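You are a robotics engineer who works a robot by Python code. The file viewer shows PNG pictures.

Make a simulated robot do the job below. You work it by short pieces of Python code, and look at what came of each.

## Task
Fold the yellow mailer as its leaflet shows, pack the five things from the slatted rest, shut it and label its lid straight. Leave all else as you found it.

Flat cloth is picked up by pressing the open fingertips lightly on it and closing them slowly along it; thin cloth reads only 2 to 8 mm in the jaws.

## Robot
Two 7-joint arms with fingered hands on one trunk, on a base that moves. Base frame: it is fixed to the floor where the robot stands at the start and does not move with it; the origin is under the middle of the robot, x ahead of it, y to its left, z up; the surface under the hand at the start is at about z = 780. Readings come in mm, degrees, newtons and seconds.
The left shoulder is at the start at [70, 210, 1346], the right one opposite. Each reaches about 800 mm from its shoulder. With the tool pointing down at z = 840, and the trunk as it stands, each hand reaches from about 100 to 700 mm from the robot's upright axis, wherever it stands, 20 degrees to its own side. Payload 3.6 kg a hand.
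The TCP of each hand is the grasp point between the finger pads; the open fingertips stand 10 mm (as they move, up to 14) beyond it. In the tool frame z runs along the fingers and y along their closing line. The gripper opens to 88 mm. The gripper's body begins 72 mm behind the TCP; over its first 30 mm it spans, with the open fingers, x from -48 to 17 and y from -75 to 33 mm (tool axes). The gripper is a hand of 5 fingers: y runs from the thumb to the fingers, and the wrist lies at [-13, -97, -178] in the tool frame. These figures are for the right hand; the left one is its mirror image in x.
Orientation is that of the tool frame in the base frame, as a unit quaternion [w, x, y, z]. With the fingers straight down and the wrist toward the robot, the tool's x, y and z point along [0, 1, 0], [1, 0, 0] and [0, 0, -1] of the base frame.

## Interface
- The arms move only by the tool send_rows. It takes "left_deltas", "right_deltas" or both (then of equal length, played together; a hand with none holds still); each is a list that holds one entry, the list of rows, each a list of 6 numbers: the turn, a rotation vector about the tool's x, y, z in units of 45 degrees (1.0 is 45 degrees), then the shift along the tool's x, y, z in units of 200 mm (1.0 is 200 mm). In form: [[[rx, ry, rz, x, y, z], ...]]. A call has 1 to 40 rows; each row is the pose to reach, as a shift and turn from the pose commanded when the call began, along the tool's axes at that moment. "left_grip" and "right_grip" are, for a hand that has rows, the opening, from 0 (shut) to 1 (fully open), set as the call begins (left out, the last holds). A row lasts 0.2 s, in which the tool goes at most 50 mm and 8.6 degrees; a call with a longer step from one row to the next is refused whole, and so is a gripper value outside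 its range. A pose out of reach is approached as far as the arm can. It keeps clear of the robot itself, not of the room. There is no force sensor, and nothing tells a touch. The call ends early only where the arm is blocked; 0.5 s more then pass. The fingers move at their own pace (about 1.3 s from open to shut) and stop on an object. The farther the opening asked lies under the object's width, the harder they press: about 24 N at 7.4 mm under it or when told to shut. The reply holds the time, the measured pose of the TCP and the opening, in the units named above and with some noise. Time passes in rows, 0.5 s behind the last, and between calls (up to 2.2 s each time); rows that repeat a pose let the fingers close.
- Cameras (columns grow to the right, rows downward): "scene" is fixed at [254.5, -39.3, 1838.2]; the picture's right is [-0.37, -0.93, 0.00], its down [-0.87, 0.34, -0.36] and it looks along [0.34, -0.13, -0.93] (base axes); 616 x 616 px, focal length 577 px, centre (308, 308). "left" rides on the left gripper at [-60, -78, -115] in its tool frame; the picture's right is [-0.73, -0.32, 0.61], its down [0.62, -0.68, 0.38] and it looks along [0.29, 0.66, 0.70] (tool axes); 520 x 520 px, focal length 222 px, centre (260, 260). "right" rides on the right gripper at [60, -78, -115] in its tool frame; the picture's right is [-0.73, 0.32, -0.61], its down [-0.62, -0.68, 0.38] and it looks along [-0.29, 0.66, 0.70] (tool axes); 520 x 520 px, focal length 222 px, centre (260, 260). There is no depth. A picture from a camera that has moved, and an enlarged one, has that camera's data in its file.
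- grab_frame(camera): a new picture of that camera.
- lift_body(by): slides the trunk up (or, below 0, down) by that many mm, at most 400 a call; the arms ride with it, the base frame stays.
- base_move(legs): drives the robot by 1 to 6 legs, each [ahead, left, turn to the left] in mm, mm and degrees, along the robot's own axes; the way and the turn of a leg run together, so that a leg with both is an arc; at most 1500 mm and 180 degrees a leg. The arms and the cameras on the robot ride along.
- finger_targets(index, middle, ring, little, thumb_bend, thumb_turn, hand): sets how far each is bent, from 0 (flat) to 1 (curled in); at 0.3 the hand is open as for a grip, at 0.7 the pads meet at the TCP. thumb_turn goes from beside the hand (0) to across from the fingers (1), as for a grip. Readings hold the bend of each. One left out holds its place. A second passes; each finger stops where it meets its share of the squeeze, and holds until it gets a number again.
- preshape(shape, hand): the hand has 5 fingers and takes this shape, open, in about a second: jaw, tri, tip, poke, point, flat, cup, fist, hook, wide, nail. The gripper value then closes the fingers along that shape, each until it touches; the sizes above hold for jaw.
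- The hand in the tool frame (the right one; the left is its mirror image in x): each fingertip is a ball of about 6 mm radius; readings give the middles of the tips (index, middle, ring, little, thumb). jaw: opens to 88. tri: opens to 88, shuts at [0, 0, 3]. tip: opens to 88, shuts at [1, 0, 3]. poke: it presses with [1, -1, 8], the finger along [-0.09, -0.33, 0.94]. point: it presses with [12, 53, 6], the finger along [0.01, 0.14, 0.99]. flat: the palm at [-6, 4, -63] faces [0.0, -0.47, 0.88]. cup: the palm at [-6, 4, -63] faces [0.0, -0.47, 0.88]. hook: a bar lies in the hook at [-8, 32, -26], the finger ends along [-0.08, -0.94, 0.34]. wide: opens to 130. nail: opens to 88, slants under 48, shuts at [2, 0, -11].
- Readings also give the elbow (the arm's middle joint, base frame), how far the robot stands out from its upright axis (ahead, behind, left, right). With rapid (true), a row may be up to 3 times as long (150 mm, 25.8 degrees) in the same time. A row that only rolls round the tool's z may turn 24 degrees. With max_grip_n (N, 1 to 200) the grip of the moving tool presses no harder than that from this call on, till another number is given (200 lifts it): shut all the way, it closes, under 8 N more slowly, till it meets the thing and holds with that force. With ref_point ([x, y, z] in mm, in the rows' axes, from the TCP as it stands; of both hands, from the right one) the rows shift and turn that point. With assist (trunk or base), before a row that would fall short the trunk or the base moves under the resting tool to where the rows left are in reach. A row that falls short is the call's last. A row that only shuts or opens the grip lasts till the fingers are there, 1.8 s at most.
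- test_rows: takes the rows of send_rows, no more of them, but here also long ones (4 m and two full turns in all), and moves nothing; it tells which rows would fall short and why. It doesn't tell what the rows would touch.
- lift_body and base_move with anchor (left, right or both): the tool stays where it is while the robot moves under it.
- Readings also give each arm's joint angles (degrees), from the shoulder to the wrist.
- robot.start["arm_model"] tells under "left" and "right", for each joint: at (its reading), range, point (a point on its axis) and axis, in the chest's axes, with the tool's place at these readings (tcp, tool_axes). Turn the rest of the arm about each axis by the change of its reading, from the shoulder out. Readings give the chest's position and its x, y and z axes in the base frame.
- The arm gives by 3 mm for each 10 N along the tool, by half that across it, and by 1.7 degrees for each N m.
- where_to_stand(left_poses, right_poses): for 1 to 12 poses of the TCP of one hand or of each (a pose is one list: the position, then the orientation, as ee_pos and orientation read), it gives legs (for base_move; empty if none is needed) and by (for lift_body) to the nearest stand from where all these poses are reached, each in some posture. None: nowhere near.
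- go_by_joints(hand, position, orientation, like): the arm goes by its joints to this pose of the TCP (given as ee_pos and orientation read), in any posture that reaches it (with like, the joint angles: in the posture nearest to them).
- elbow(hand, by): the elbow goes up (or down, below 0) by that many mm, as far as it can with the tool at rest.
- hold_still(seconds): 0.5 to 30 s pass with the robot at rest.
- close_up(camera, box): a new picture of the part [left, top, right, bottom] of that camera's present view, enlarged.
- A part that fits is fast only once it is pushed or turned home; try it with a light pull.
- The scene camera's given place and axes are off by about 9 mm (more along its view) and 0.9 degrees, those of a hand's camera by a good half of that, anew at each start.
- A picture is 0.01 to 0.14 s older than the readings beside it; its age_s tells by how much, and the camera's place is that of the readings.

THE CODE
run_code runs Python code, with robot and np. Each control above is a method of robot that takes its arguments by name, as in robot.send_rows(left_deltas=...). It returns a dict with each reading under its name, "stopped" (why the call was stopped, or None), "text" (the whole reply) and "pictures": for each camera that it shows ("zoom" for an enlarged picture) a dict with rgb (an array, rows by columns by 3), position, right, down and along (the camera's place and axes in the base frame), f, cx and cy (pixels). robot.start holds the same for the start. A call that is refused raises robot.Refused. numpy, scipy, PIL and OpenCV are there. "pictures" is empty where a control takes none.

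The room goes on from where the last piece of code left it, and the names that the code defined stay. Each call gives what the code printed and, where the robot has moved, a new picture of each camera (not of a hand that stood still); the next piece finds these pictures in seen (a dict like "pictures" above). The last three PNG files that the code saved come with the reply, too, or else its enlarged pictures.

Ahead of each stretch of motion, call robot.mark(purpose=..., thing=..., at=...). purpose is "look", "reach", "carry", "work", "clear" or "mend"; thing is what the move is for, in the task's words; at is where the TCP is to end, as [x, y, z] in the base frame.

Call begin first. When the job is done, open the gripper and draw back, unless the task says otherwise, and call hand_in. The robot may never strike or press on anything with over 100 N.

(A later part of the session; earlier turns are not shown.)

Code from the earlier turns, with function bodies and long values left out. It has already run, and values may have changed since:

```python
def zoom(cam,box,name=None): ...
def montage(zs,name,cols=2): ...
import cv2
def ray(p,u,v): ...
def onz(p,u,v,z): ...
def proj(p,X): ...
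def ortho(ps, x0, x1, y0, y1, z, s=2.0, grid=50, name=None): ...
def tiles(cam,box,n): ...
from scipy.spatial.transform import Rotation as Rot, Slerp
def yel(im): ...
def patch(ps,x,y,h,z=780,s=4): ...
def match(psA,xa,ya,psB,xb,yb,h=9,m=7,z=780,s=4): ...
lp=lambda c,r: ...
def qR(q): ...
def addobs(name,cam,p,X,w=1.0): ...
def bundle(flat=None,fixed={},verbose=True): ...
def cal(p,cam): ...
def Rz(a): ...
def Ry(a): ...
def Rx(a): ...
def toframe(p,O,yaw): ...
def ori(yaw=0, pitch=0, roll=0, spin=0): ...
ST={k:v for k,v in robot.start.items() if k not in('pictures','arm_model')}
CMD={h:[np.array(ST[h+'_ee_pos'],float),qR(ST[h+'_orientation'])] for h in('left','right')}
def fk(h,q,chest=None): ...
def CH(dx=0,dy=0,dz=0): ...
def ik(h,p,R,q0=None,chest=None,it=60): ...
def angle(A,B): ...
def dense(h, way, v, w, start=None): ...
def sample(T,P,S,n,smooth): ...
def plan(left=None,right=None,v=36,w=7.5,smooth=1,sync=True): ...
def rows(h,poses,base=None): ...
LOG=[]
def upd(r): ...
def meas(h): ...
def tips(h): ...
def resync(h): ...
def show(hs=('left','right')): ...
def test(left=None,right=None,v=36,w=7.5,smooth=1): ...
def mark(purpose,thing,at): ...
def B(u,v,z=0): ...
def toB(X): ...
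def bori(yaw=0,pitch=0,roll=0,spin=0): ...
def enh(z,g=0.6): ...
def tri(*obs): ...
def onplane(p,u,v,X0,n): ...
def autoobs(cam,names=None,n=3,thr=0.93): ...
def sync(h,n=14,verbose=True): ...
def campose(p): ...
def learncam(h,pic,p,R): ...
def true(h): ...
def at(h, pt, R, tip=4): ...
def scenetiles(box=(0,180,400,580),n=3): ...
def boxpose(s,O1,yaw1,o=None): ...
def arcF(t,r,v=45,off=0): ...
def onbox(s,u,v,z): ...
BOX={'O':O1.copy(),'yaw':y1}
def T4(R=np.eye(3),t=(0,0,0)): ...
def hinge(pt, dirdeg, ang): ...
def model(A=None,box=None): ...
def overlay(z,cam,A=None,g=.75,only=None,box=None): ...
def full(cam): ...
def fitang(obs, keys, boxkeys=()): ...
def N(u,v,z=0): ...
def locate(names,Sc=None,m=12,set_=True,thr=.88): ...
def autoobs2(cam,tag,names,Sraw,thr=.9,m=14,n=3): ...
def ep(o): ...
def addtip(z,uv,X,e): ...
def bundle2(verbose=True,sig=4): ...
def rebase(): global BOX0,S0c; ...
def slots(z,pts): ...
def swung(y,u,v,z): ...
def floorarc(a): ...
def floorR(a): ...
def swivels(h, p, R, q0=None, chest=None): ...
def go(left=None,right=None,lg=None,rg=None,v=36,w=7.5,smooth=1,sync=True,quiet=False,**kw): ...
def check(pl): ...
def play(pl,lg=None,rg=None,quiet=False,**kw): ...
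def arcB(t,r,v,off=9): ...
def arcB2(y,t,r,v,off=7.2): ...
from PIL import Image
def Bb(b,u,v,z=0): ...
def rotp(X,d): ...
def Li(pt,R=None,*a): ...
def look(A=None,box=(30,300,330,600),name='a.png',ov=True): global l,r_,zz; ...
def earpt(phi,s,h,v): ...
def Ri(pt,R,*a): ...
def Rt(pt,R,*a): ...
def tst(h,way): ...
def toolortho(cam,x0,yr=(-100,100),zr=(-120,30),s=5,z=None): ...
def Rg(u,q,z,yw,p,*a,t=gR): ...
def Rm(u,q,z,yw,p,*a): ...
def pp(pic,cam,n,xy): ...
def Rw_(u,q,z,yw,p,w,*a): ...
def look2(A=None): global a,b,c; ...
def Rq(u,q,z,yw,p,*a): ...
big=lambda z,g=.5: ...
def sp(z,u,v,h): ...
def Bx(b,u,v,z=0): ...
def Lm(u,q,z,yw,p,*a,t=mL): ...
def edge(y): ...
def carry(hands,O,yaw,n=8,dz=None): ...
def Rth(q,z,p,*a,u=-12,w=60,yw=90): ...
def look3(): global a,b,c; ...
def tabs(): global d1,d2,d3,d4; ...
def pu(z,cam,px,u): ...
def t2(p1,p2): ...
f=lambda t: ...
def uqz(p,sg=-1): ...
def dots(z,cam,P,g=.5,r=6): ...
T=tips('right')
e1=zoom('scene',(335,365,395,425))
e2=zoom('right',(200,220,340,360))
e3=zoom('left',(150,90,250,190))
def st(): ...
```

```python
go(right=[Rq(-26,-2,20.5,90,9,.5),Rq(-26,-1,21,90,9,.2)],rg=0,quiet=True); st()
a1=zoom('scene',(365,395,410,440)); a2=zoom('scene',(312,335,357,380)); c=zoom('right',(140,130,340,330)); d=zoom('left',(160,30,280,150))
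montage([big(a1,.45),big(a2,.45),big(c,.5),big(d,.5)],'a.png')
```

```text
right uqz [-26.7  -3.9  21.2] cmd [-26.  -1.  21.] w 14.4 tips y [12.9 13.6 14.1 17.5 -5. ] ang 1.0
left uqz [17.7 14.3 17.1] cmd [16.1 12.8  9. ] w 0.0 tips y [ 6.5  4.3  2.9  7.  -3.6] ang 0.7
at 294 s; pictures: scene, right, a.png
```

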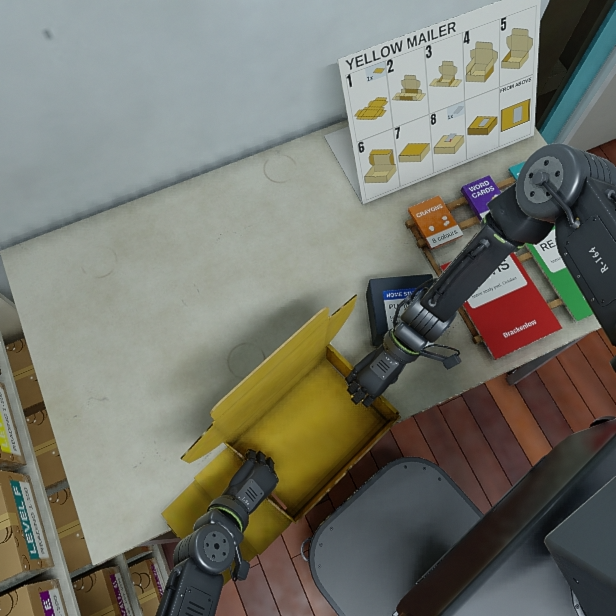

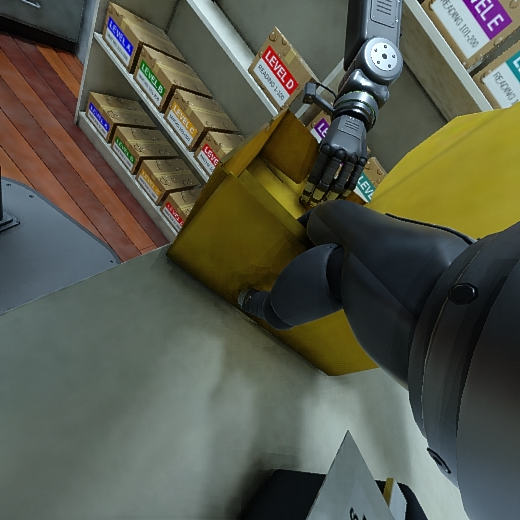

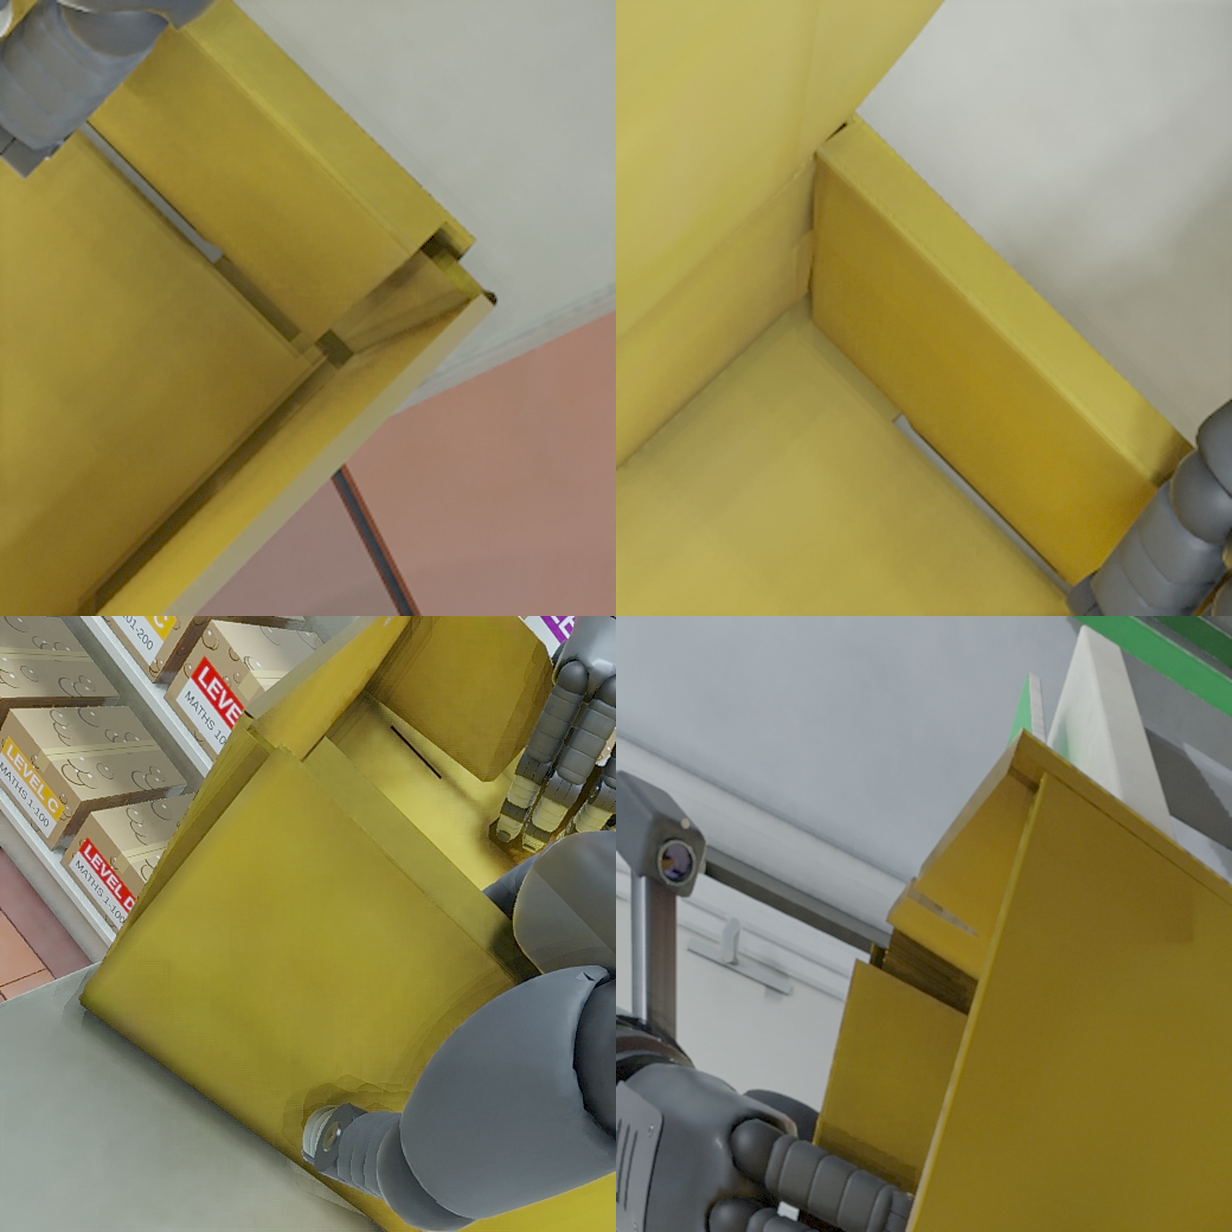

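```python
mark('work','yellow mailer: press right wall top down',Rq(-26,-3,14,90,9)[0])
r=go(right=[Rq(-26,-3,1,90,9)],v=3.5,quiet=True); st()
def tabs2():
    global a1,a2,c,d
    a1=zoom('scene',(365,395,410,440)); a2=zoom('scene',(312,335,357,380)); c=zoom('right',(140,130,340,330)); d=zoom('left',(160,30,280,150))
    montage([big(a1,.45),big(a2,.45),big(c,.5),big(d,.5)],'a.png')
tabs2(); print(r['text'][-400:])
```

```text
right uqz [-27.   -4.6  15.9] cmd [-26.  -3.   1.] w 15.3 tips y [12.5 12.5 14.1 18.  -2.5] ang 1.6
left uqz [17.3 14.  17.2] cmd [16.1 12.8  9. ] w 0.0 tips y [ 5.7  4.3  2.9  7.  -3.6] ang 0.8
80.8, 31.9, -146.2, 100.5, 45.8, 11.5, 8.8]
right_elbow: [490.5, -496.8, 1210.4]
right joints allow a turn about the tool's z of: [140.0, 0.0]
trunk travel left (down, up): [-811.0, 129.0]
robot x, y, heading: [63.5, -252.4, 18.4]
stands out: [416.0, 267.0, 531.0, 436.0]
chest position: [61.9, -255.5, 1275.7]
chest axes: [[0.9509, 0.3093, 0.0024], [-0.3093, 0.9509, 0.0002], [-0.0022, -0.001, 1.0]]
at 296 s; pictures: scene, right, a.png
```

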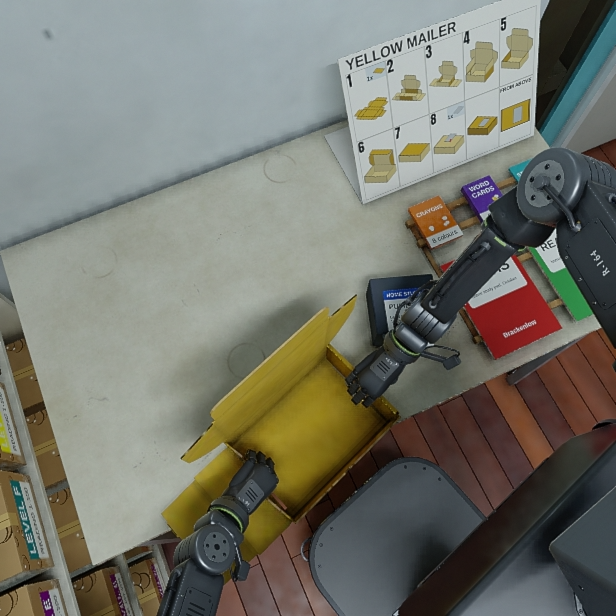

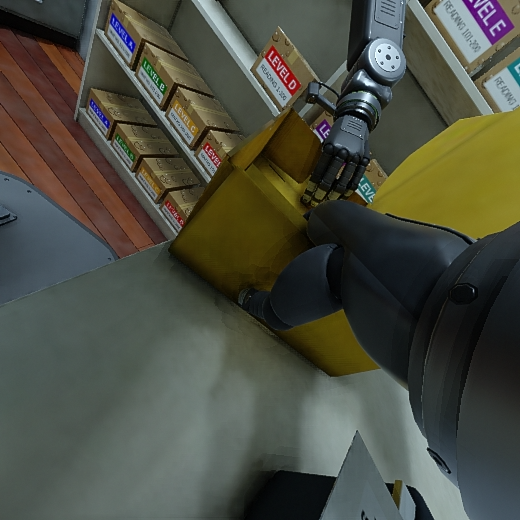

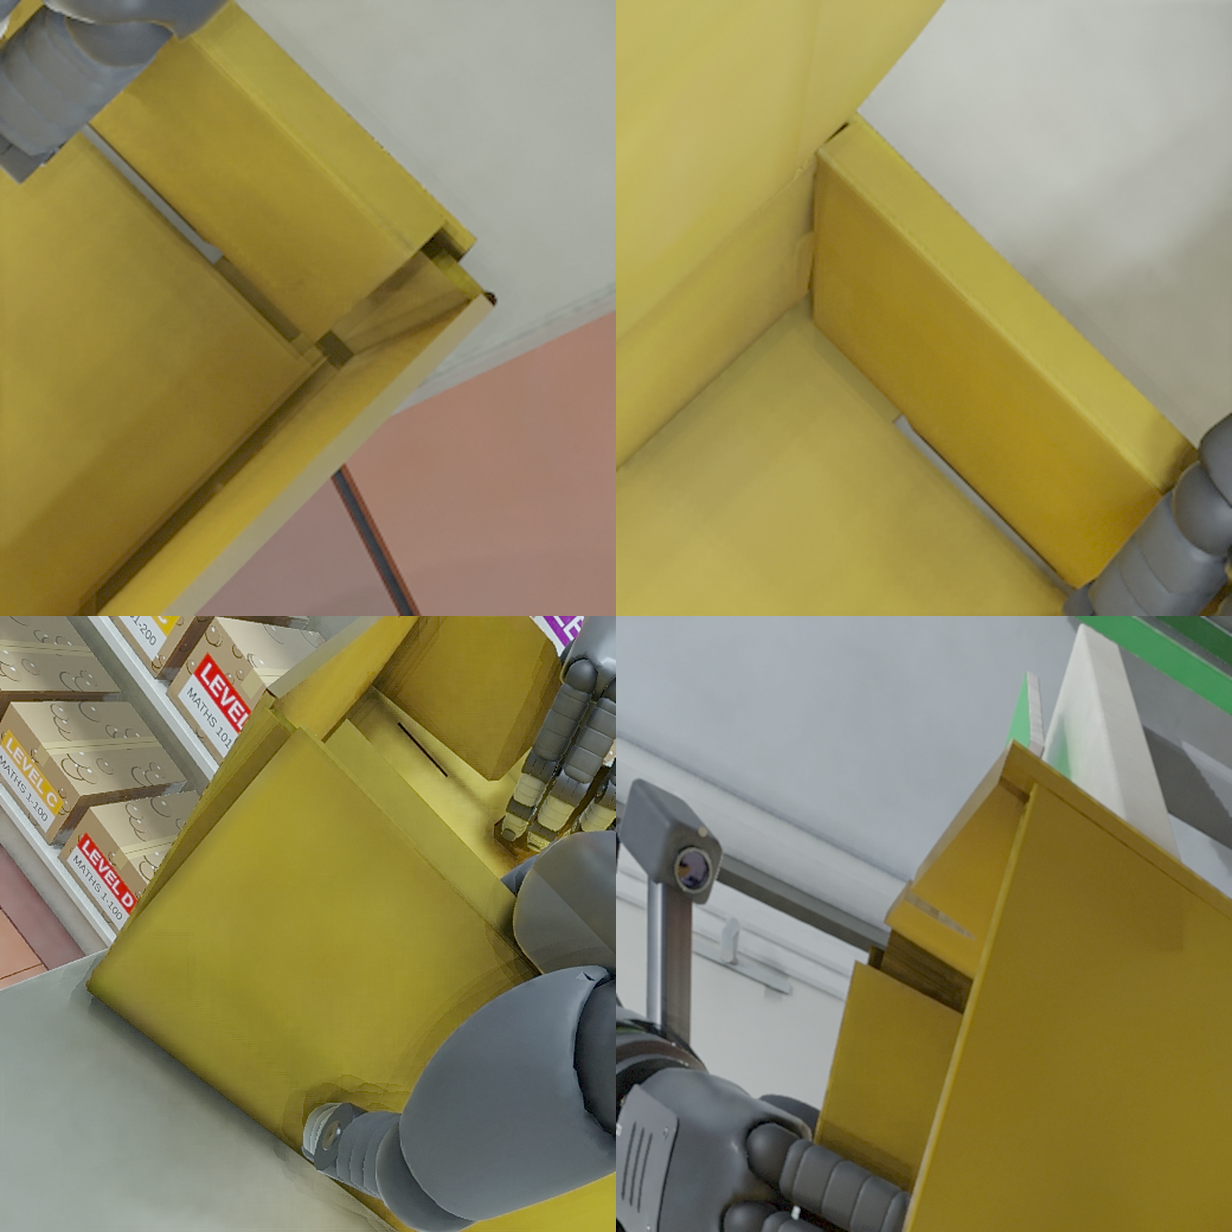

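```python
e1=zoom('right',(215,140,275,200)); e2=zoom('left',(195,75,240,120)); e3=zoom('scene',(368,402,394,428)); e4=zoom('scene',(322,354,348,380))
montage([big(e1,.45),big(e2,.5),big(e3,.4),big(e4,.4)],'a.png')
print(cal(e1,'right')['position'],uqz(cal(e1,'right')['position']),uqz(cal(e2,'left')['position']))
```

```text
[ 392.8 -343.   902.7] [-83.9 -99.3 120.3] [-80.  333.5  79.4]
at 296 s; pictures: a.png
```

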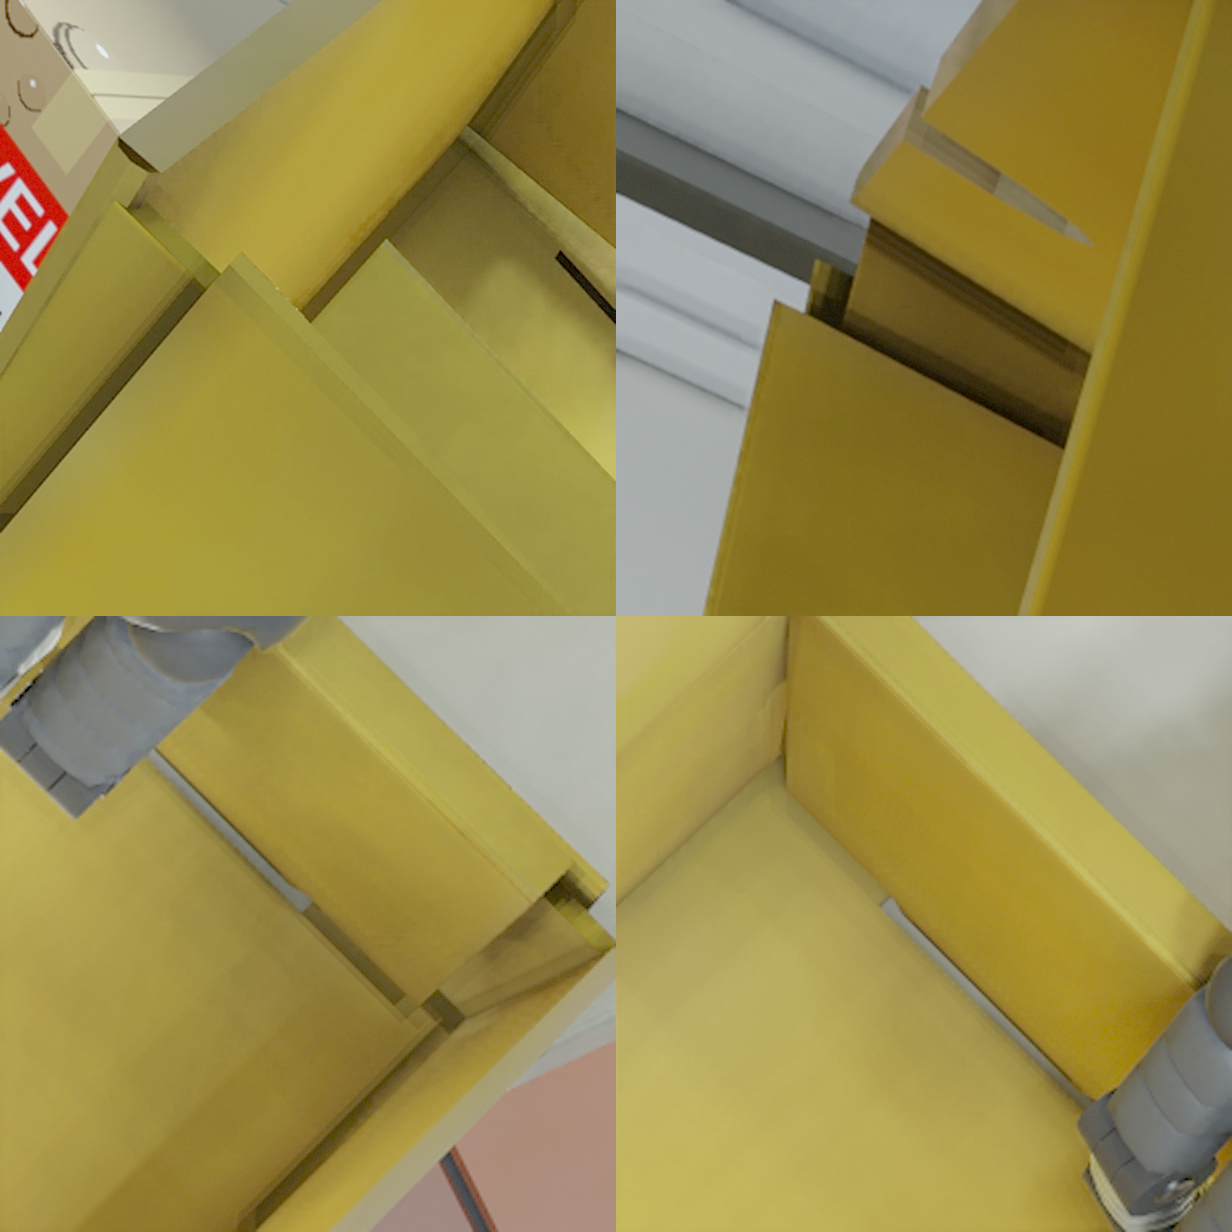

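```python
def rq(z,cam,u,v,sg=-1,kk=520/616):
    o,d_=ray(cal(z,cam),u*kk,v*kk); O=uqz(o,sg); return O,uqz(o+d_,sg)-O
for nm,z_,cam,uv,qs in(('outer top outer',e1,'right',(222,275),[-2.7]),('outer top inner',e1,'right',(243,253),[0]),('strip outer',e1,'right',(312,321),[-1,0]),('strip inner',e1,'right',(387,240),[4,6,8]),
                  ('L inner top',e2,'left',(162,300),[8]),('L outer top',e2,'left',(199,260),[0]),('L ear top',e2,'left',(250,222),[3]),('L front top',e2,'left',(237,200),[3])):
    O,D=rq(z_,cam,*uv); print(nm,[(O+D*(q-O[1])/D[1]).round(1) for q in qs])
```

```text
outer top outer [array([-87.7,  -2.7,  75.3])]
outer top inner [array([-87.7,   0. ,  75.4])]
strip outer [array([-83.7,  -1. ,  76. ]), array([-83.7,   0. ,  75.5])]
strip inner [array([-83.6,   4. ,  79. ]), array([-83.6,   6. ,  78.2]), array([-83.6,   8. ,  77.4])]
L inner top [array([-83.8,   8. ,  76.7])]
L outer top [array([-87.8,   0. ,  74.4])]
L ear top [array([-91.9,   3. ,  71.2])]
L front top [array([-92.9,   3. ,  72.6])]
at 296 s; pictures: none, as the robot has not moved
```

```python
print(ST['right_fingertips'])
mark('work','yellow mailer: check that the right tabs hold',Rq(-26,-1,21,90,9)[0])
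go(right=[Rq(-26,-2,20,90,9)],rg=.3,v=5,quiet=True); st(); tabs2()
```

```text
[[4.3, 12.5, 0.6], [-8.6, 12.5, 0.8], [-23.0, 14.1, -0.9], [-37.4, 18.0, -9.9], [1.2, -2.5, 0.7]]
right uqz [-25.2  -3.1  20.3] cmd [-26.  -2.  20.] w 26.7 tips y [18.7 18.7 19.3 23.7 -8.7] ang 0.2
left uqz [17.7 13.9 17.1] cmd [16.1 12.8  9. ] w 0.0 tips y [ 6.9  4.3  2.9  7.  -3.6] ang 0.6
at 297 s; pictures: scene, right, a.png
```

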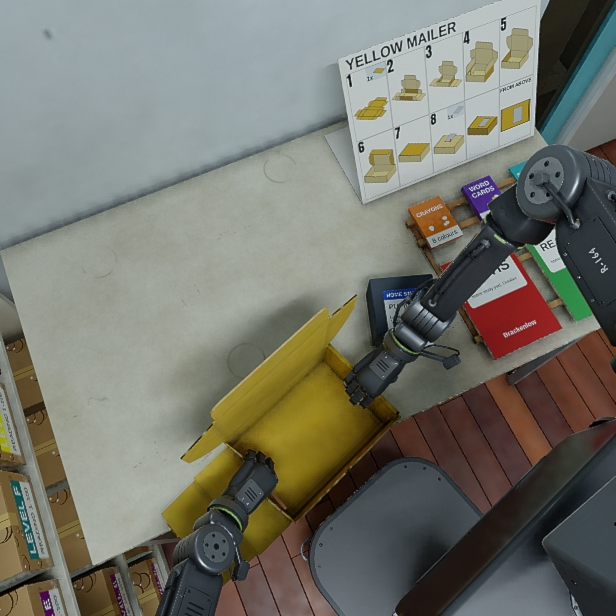

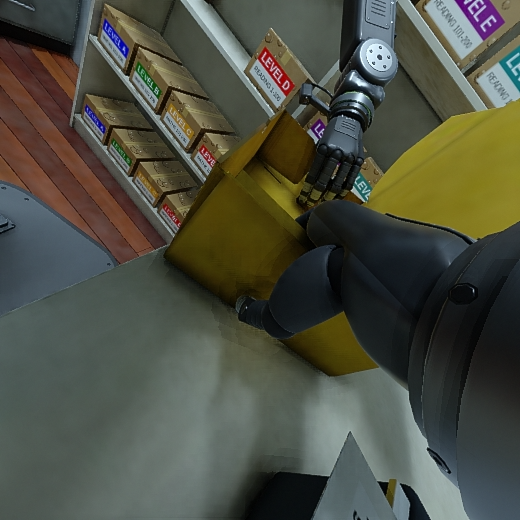

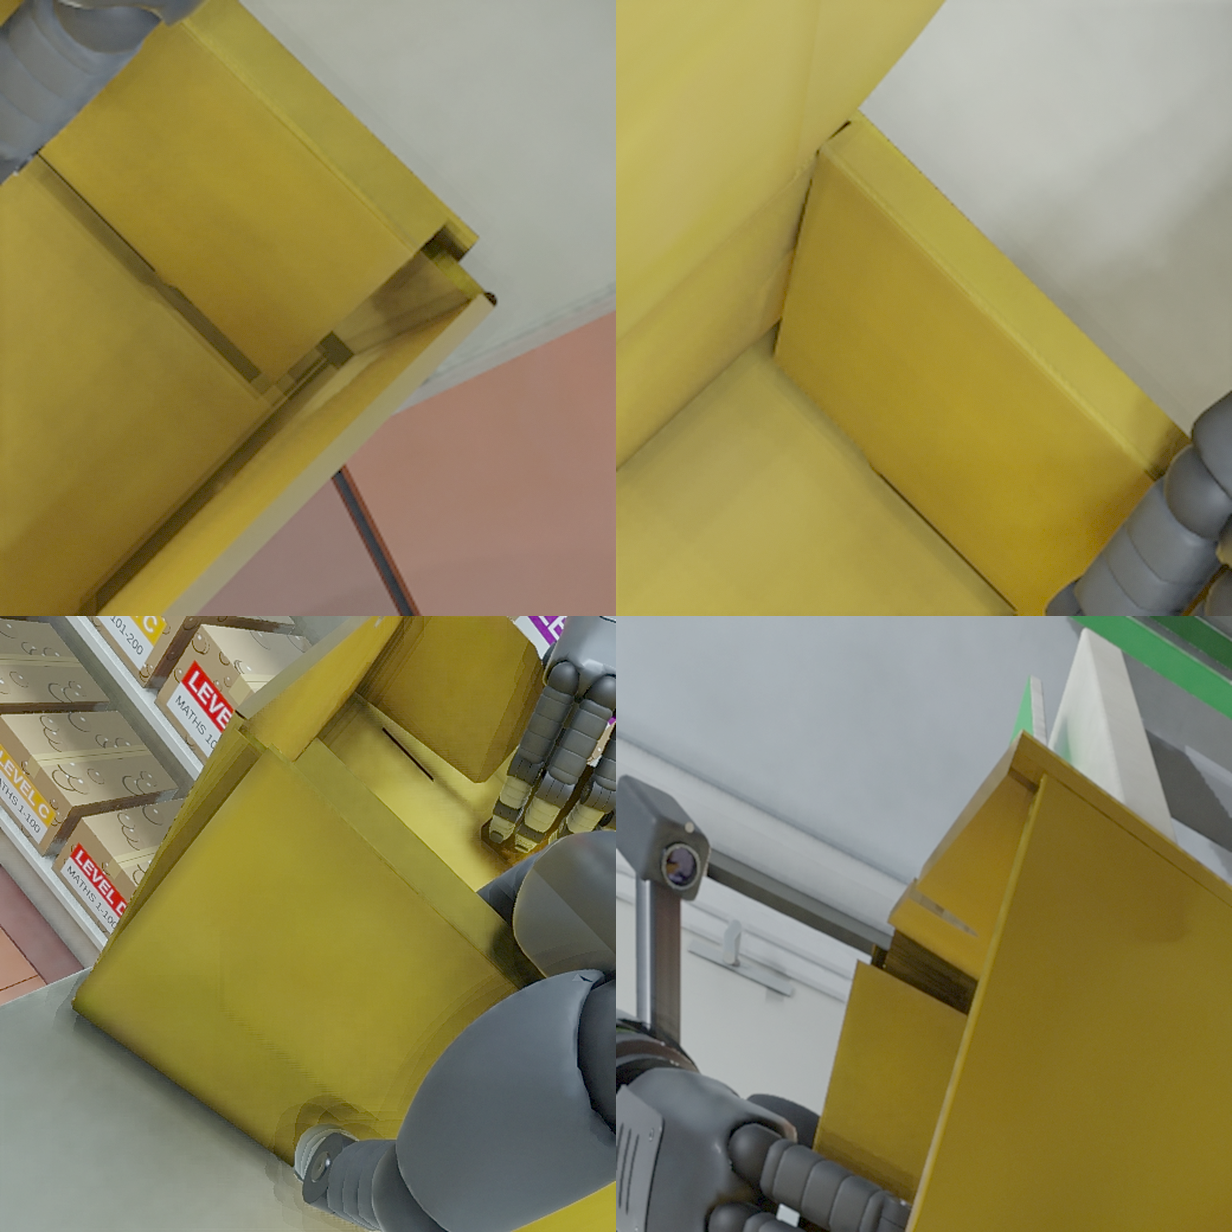

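```python
mark('mend','yellow mailer: close right inner wall and press its top down',Rq(-26,-3,13,90,10)[0])
go(right=[Rq(-26,-3,20,90,10,.25)],rg=0,w=.25,quiet=True); st()
ref=zoom('left',(195,75,240,120)); a0=zoom('scene',(365,395,410,440))
r=go(right=[Rq(-26,-3,-4,90,10)],v=3,quiet=True,max_grip_n=10); st()
e2=zoom('left',(195,75,240,120)); a1=zoom('scene',(365,395,410,440))
montage([big(ref),big(e2),big(a0,.45),big(a1,.45)],'a.png'); print(ST['right_fingertips'])
```

```text
right uqz [-26.5  -5.1  21.5] cmd [-26.  -3.  20.] w 12.0 tips y [13.5 12.6 14.2 21.2 -4.3] ang 1.0
left uqz [17.8 14.4 17. ] cmd [16.1 12.8  9. ] w 0.0 tips y [ 6.9  4.3  2.9  7.  -3.6] ang 0.6
right uqz [-25.4  -3.2  13.8] cmd [-26.  -3.  -4.] w 13.8 tips y [13.5 13.5 13.1 21.9 -6.2] ang 2.1
left uqz [16.8 12.9 17.5] cmd [16.1 12.8  9. ] w 0.0 tips y [ 6.9  4.3  2.9  7.  -3.6] ang 0.8
[[5.5, 13.5, 1.8], [-8.4, 13.5, 1.6], [-23.6, 13.1, -1.2], [-36.8, 21.9, -9.7], [1.0, -6.2, 1.8]]
at 302 s; pictures: scene, right, a.png
```

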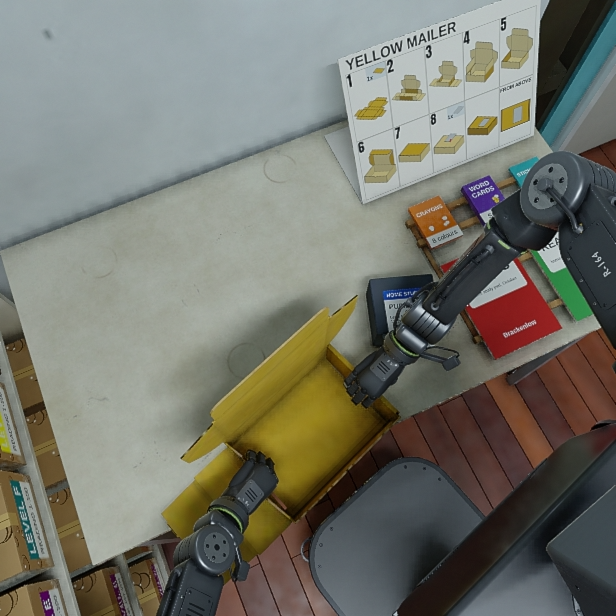

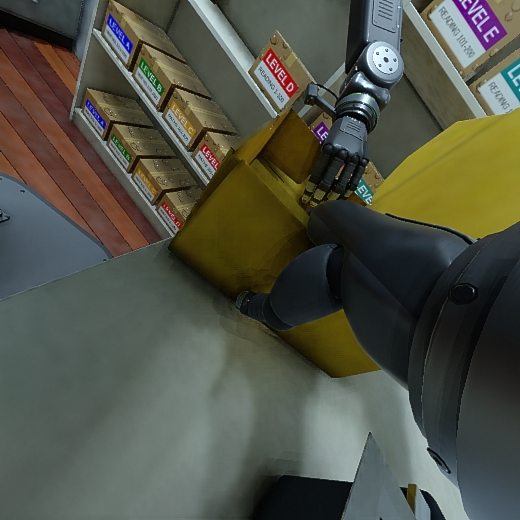

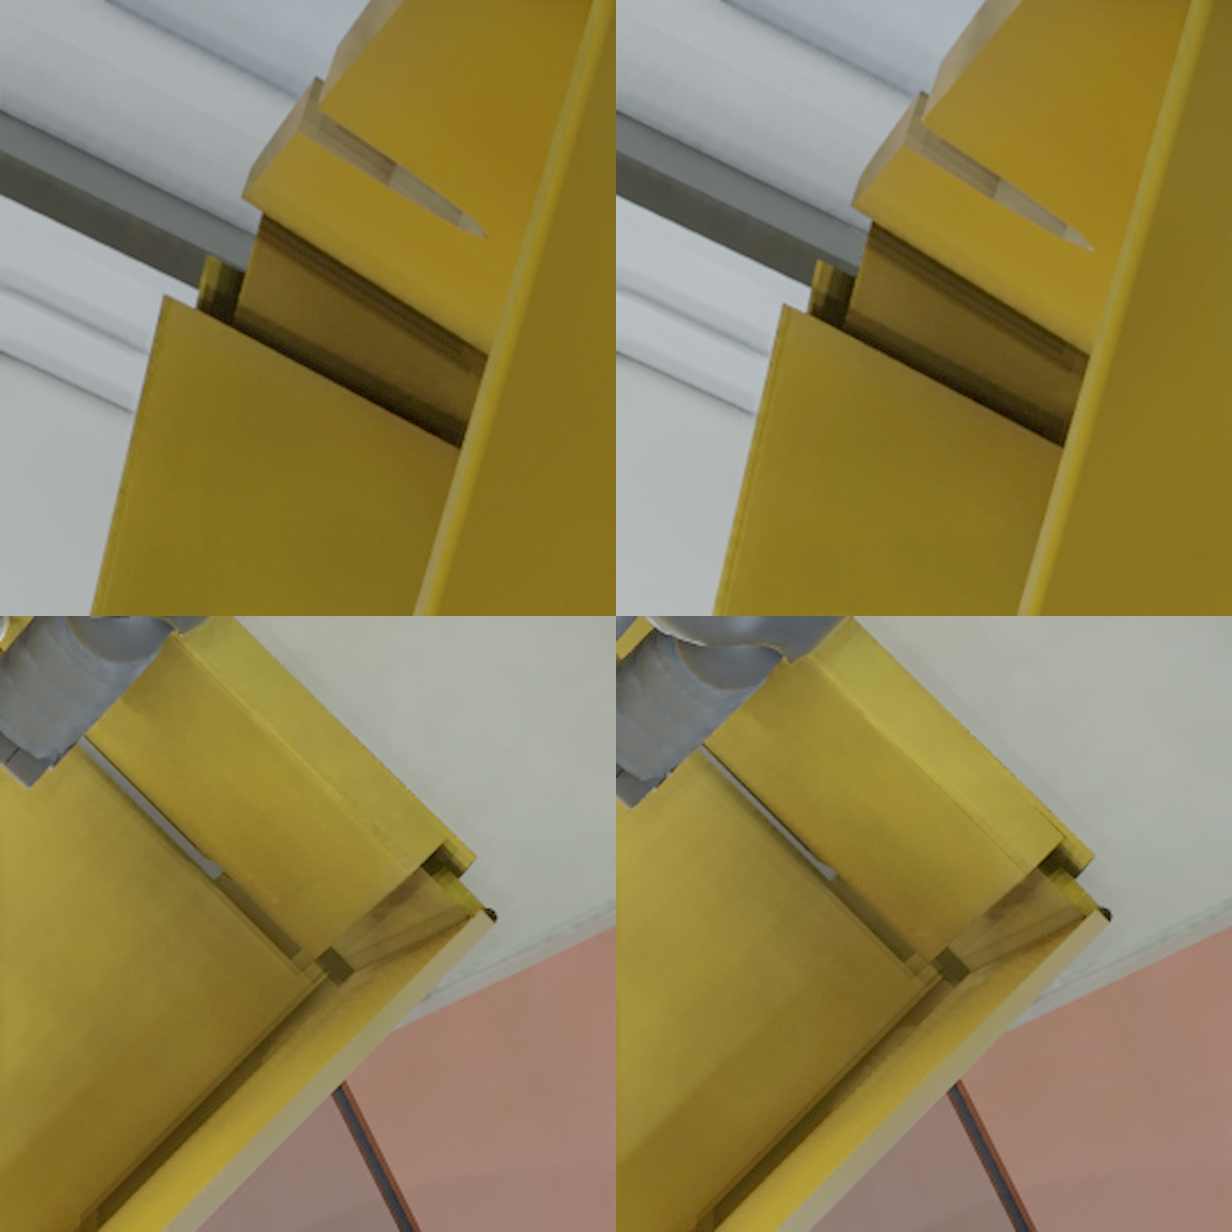

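```python
def rerr(h): return np.degrees(Rz(-BOX['yaw'])@Rot.from_matrix(meas(h)[1]@CMD[h][1].T).as_rotvec()).round(2)
print(rerr('right'),rerr('left'))
e1=zoom('right',(260,180,340,260)); e3=zoom('right',(215,130,285,200)); e4=zoom('left',(165,100,235,170)); e5=zoom('scene',(322,354,348,380))
montage([big(e1,.4),big(e3,.45),big(e4,.45),big(e5,.4)],'a.png')
```

```text
[-0.6 -1.7  0.9] [-0.5 -0.6  0.2]
at 302 s; pictures: a.png
```

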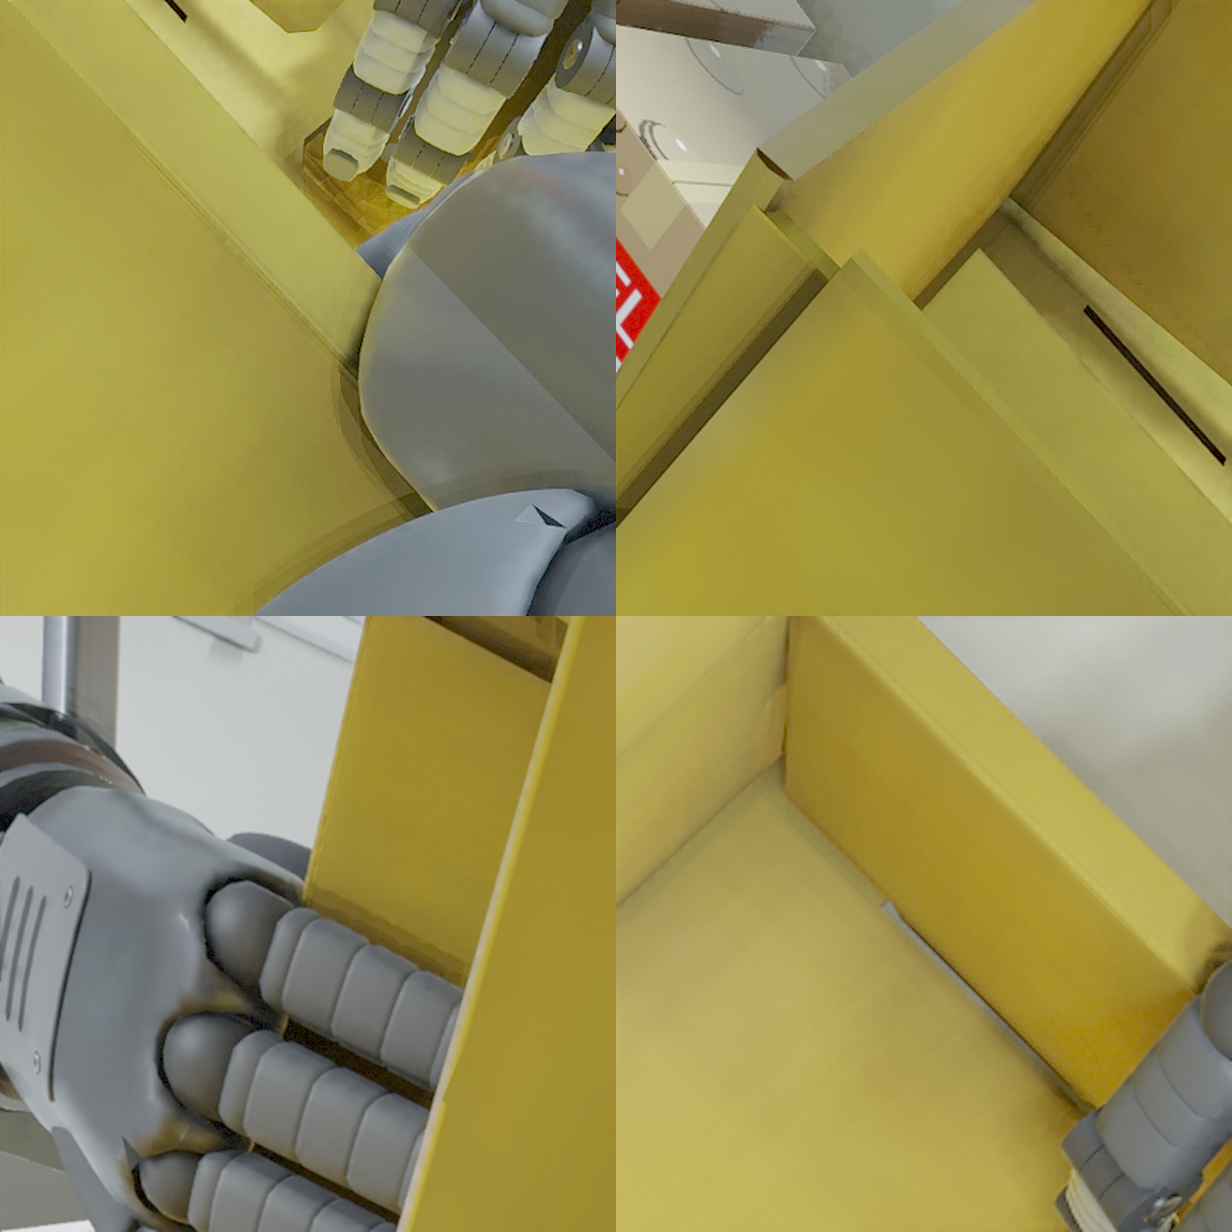

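```python
for nm,z_,uv,q in(('ref inner',ref,(164,294),8),('ref outer',ref,(206,254),0),('now inner',e2,(167,304),8),('now outer',e2,(201,259),0)):
    O,D=rq(z_,'left',*uv); print(nm,(O+D*(q-O[1])/D[1]).round(1))
pL,RL=CMD['left']
tgt=B(10,108,92)
mark('clear','yellow mailer: left ears',tgt)
go(left=[(pL+[0,0,12],RL,6),(B(14,110,60),bori(-88,10,15),20),(tgt,bori(-86,10,8),20)],lg=.3,quiet=True); st()
SG=-1
tabs()
```

```text
ref inner [-83.4   8.   77.8]
ref outer [-87.7   0.   75.2]
now inner [-82.8   8.   75.9]
now outer [-87.1   0.   73.9]
right uqz [-25.6  -2.8  12.3] cmd [-26.  -3.  -4.] w 13.6 tips y [13.5 13.5 13.1 21.9 -6.1] ang 1.7
left uqz [ 8.9 15.  91.8] cmd [10.  16.5 92. ] w 25.3 tips y [ 19.2  18.6  19.8  21.6 -19.8] ang 0.1
at 305 s; pictures: scene, left, a.png
```

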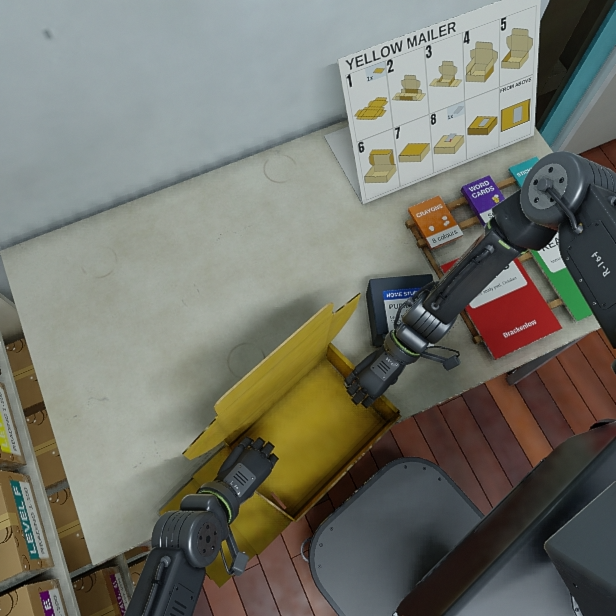

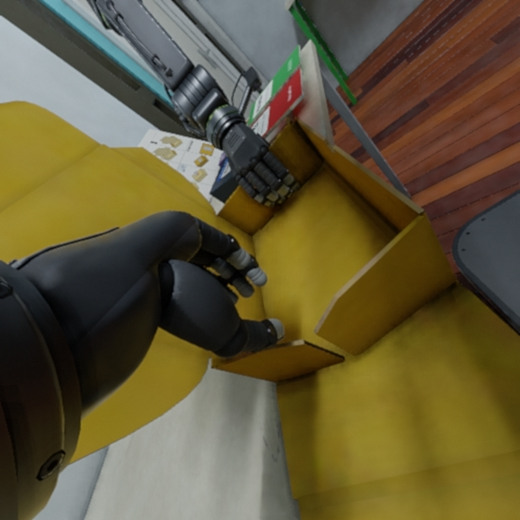

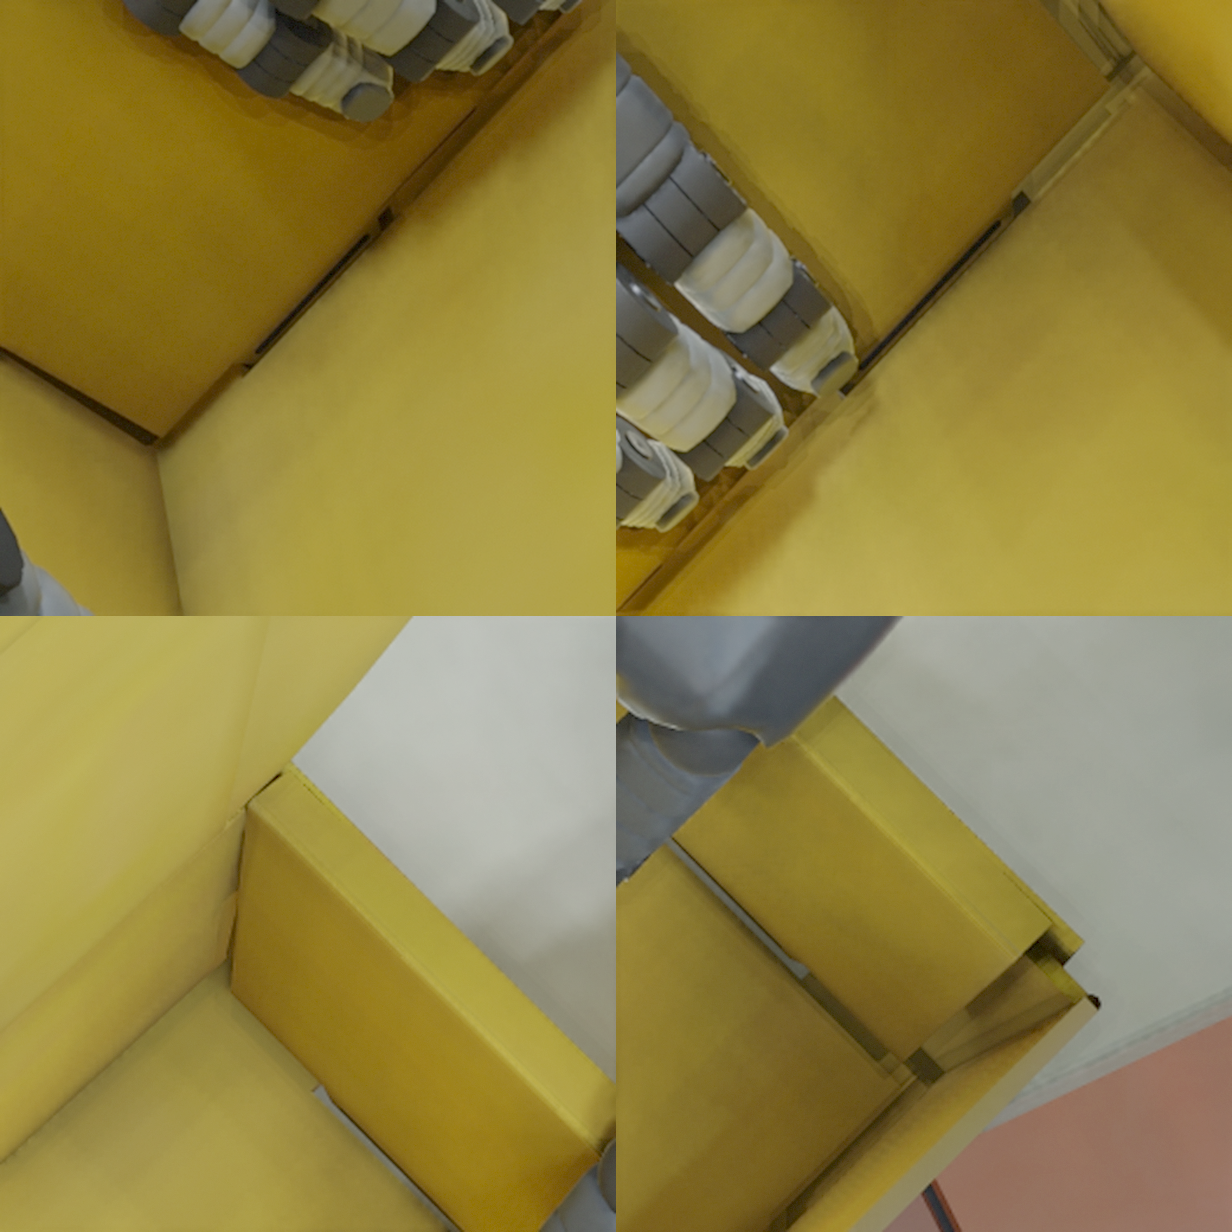

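```python
def zx(cam,X,r):
    u,v=proj(cal(full(cam),cam),np.array([X]))[0]; return zoom(cam,(u-r,v-r,u+r,v+r))
f1=zx('left',B(-58,-118,2),11); f2=zx('left',B(45,-118,2),16); f3=zx('left',B(-82,-120,70),16); f4=zx('left',B(82,-120,70),16)
montage([big(f1,.42),big(f2,.42),big(f3,.45),big(f4,.45)],'a.png')
print(uqz(cal(f1,'left')['position']))
```

```text
[-75.4 320.  180.8]
at 305 s; pictures: a.png
```

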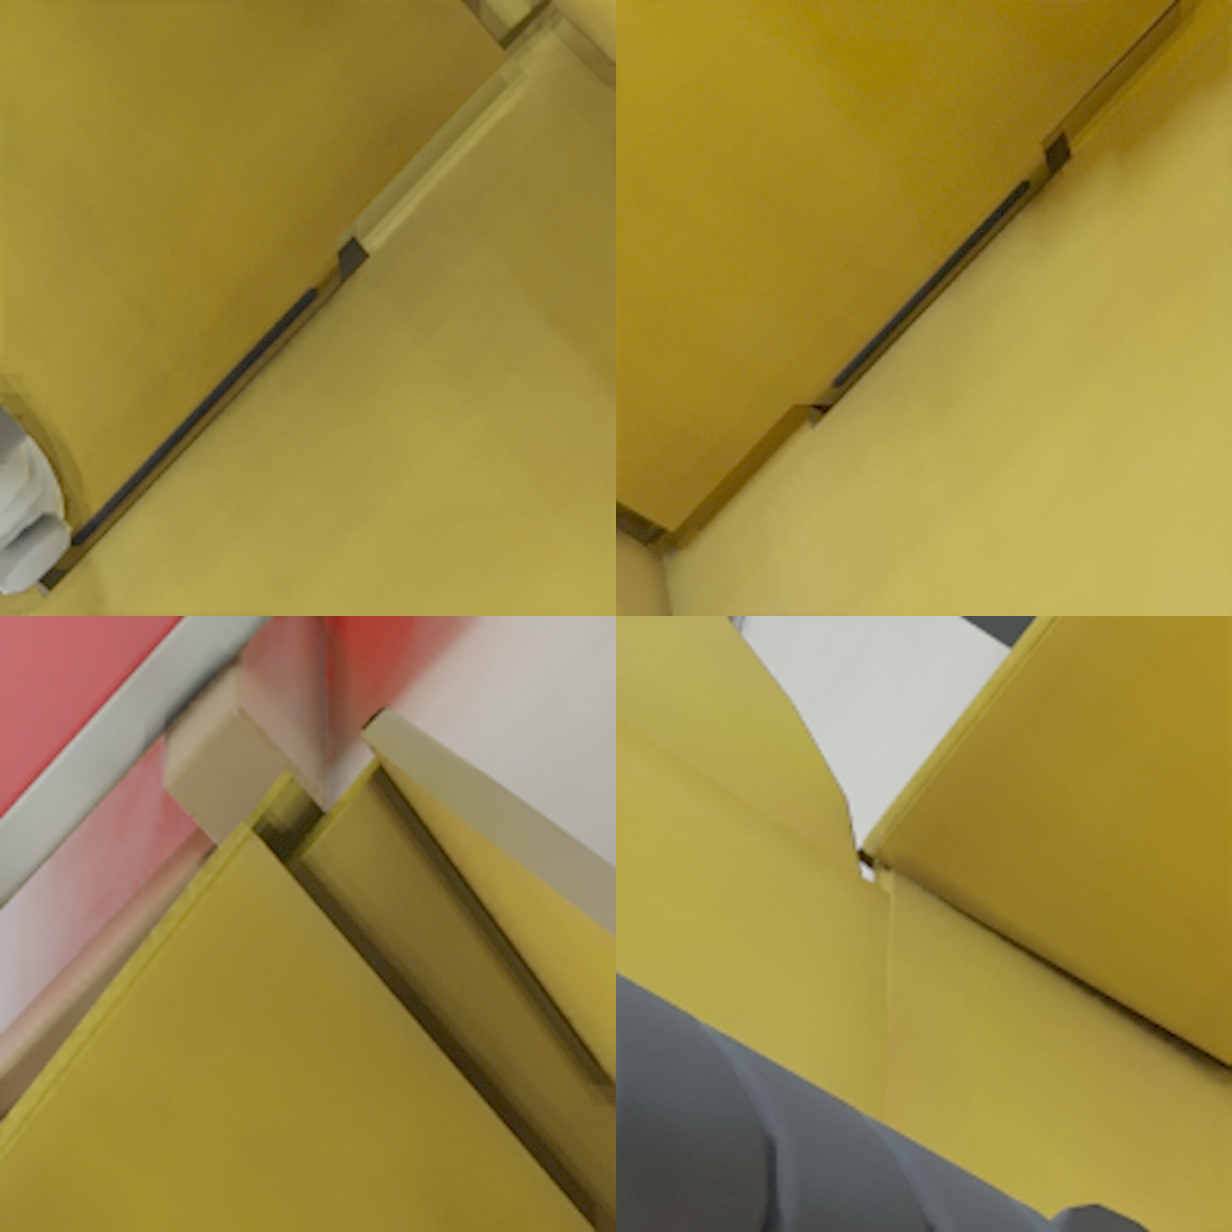

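```python
Rl=bori(-45,5); tv=np.array([0,-26.,2.])
def Lth(u,v,z,*a): return (B(u,v,z)-Rl@tv,Rl,*a)
way=[(B(-45,55,98),bori(-62,7,3)),Lth(-107,8,92),Lth(-106,5,57,18),Lth(-91,5,56,4)]
tst('left',way)
mark('mend','yellow mailer: front wall upright',way[-1][0])
go(left=way,lg=.45,v=30,quiet=True); st()
print(toB(tips('left')[4]).round(1), (toB(meas('left')[0])-toB(CMD['left'][0])).round(1))
f2=zx('left',B(45,-118,2),16); a1=zoom('scene',(365,395,410,440)); a2=zoom('scene',(312,335,357,380)); e3=zoom('right',(215,130,285,200))
montage([big(f2,.42),big(e3,.45),big(a1,.45),big(a2,.45)],'a.png')
```

```text
13 1 ['every row is in reach']
right uqz [-25.9  -2.8  12.2] cmd [-26.  -3.  -4.] w 13.8 tips y [13.5 13.5 13.1 21.9 -5.1] ang 1.5
left uqz [-73.1 137.9  59.5] cmd [-72.8 137.7  60.3] w 41.3 tips y [ 25.4  26.   25.9  27.7 -29.1] ang 0.2
[-94.8   5.6  54.8] [-0.3 -0.2 -0.8]
at 308 s; pictures: scene, left, a.png
```

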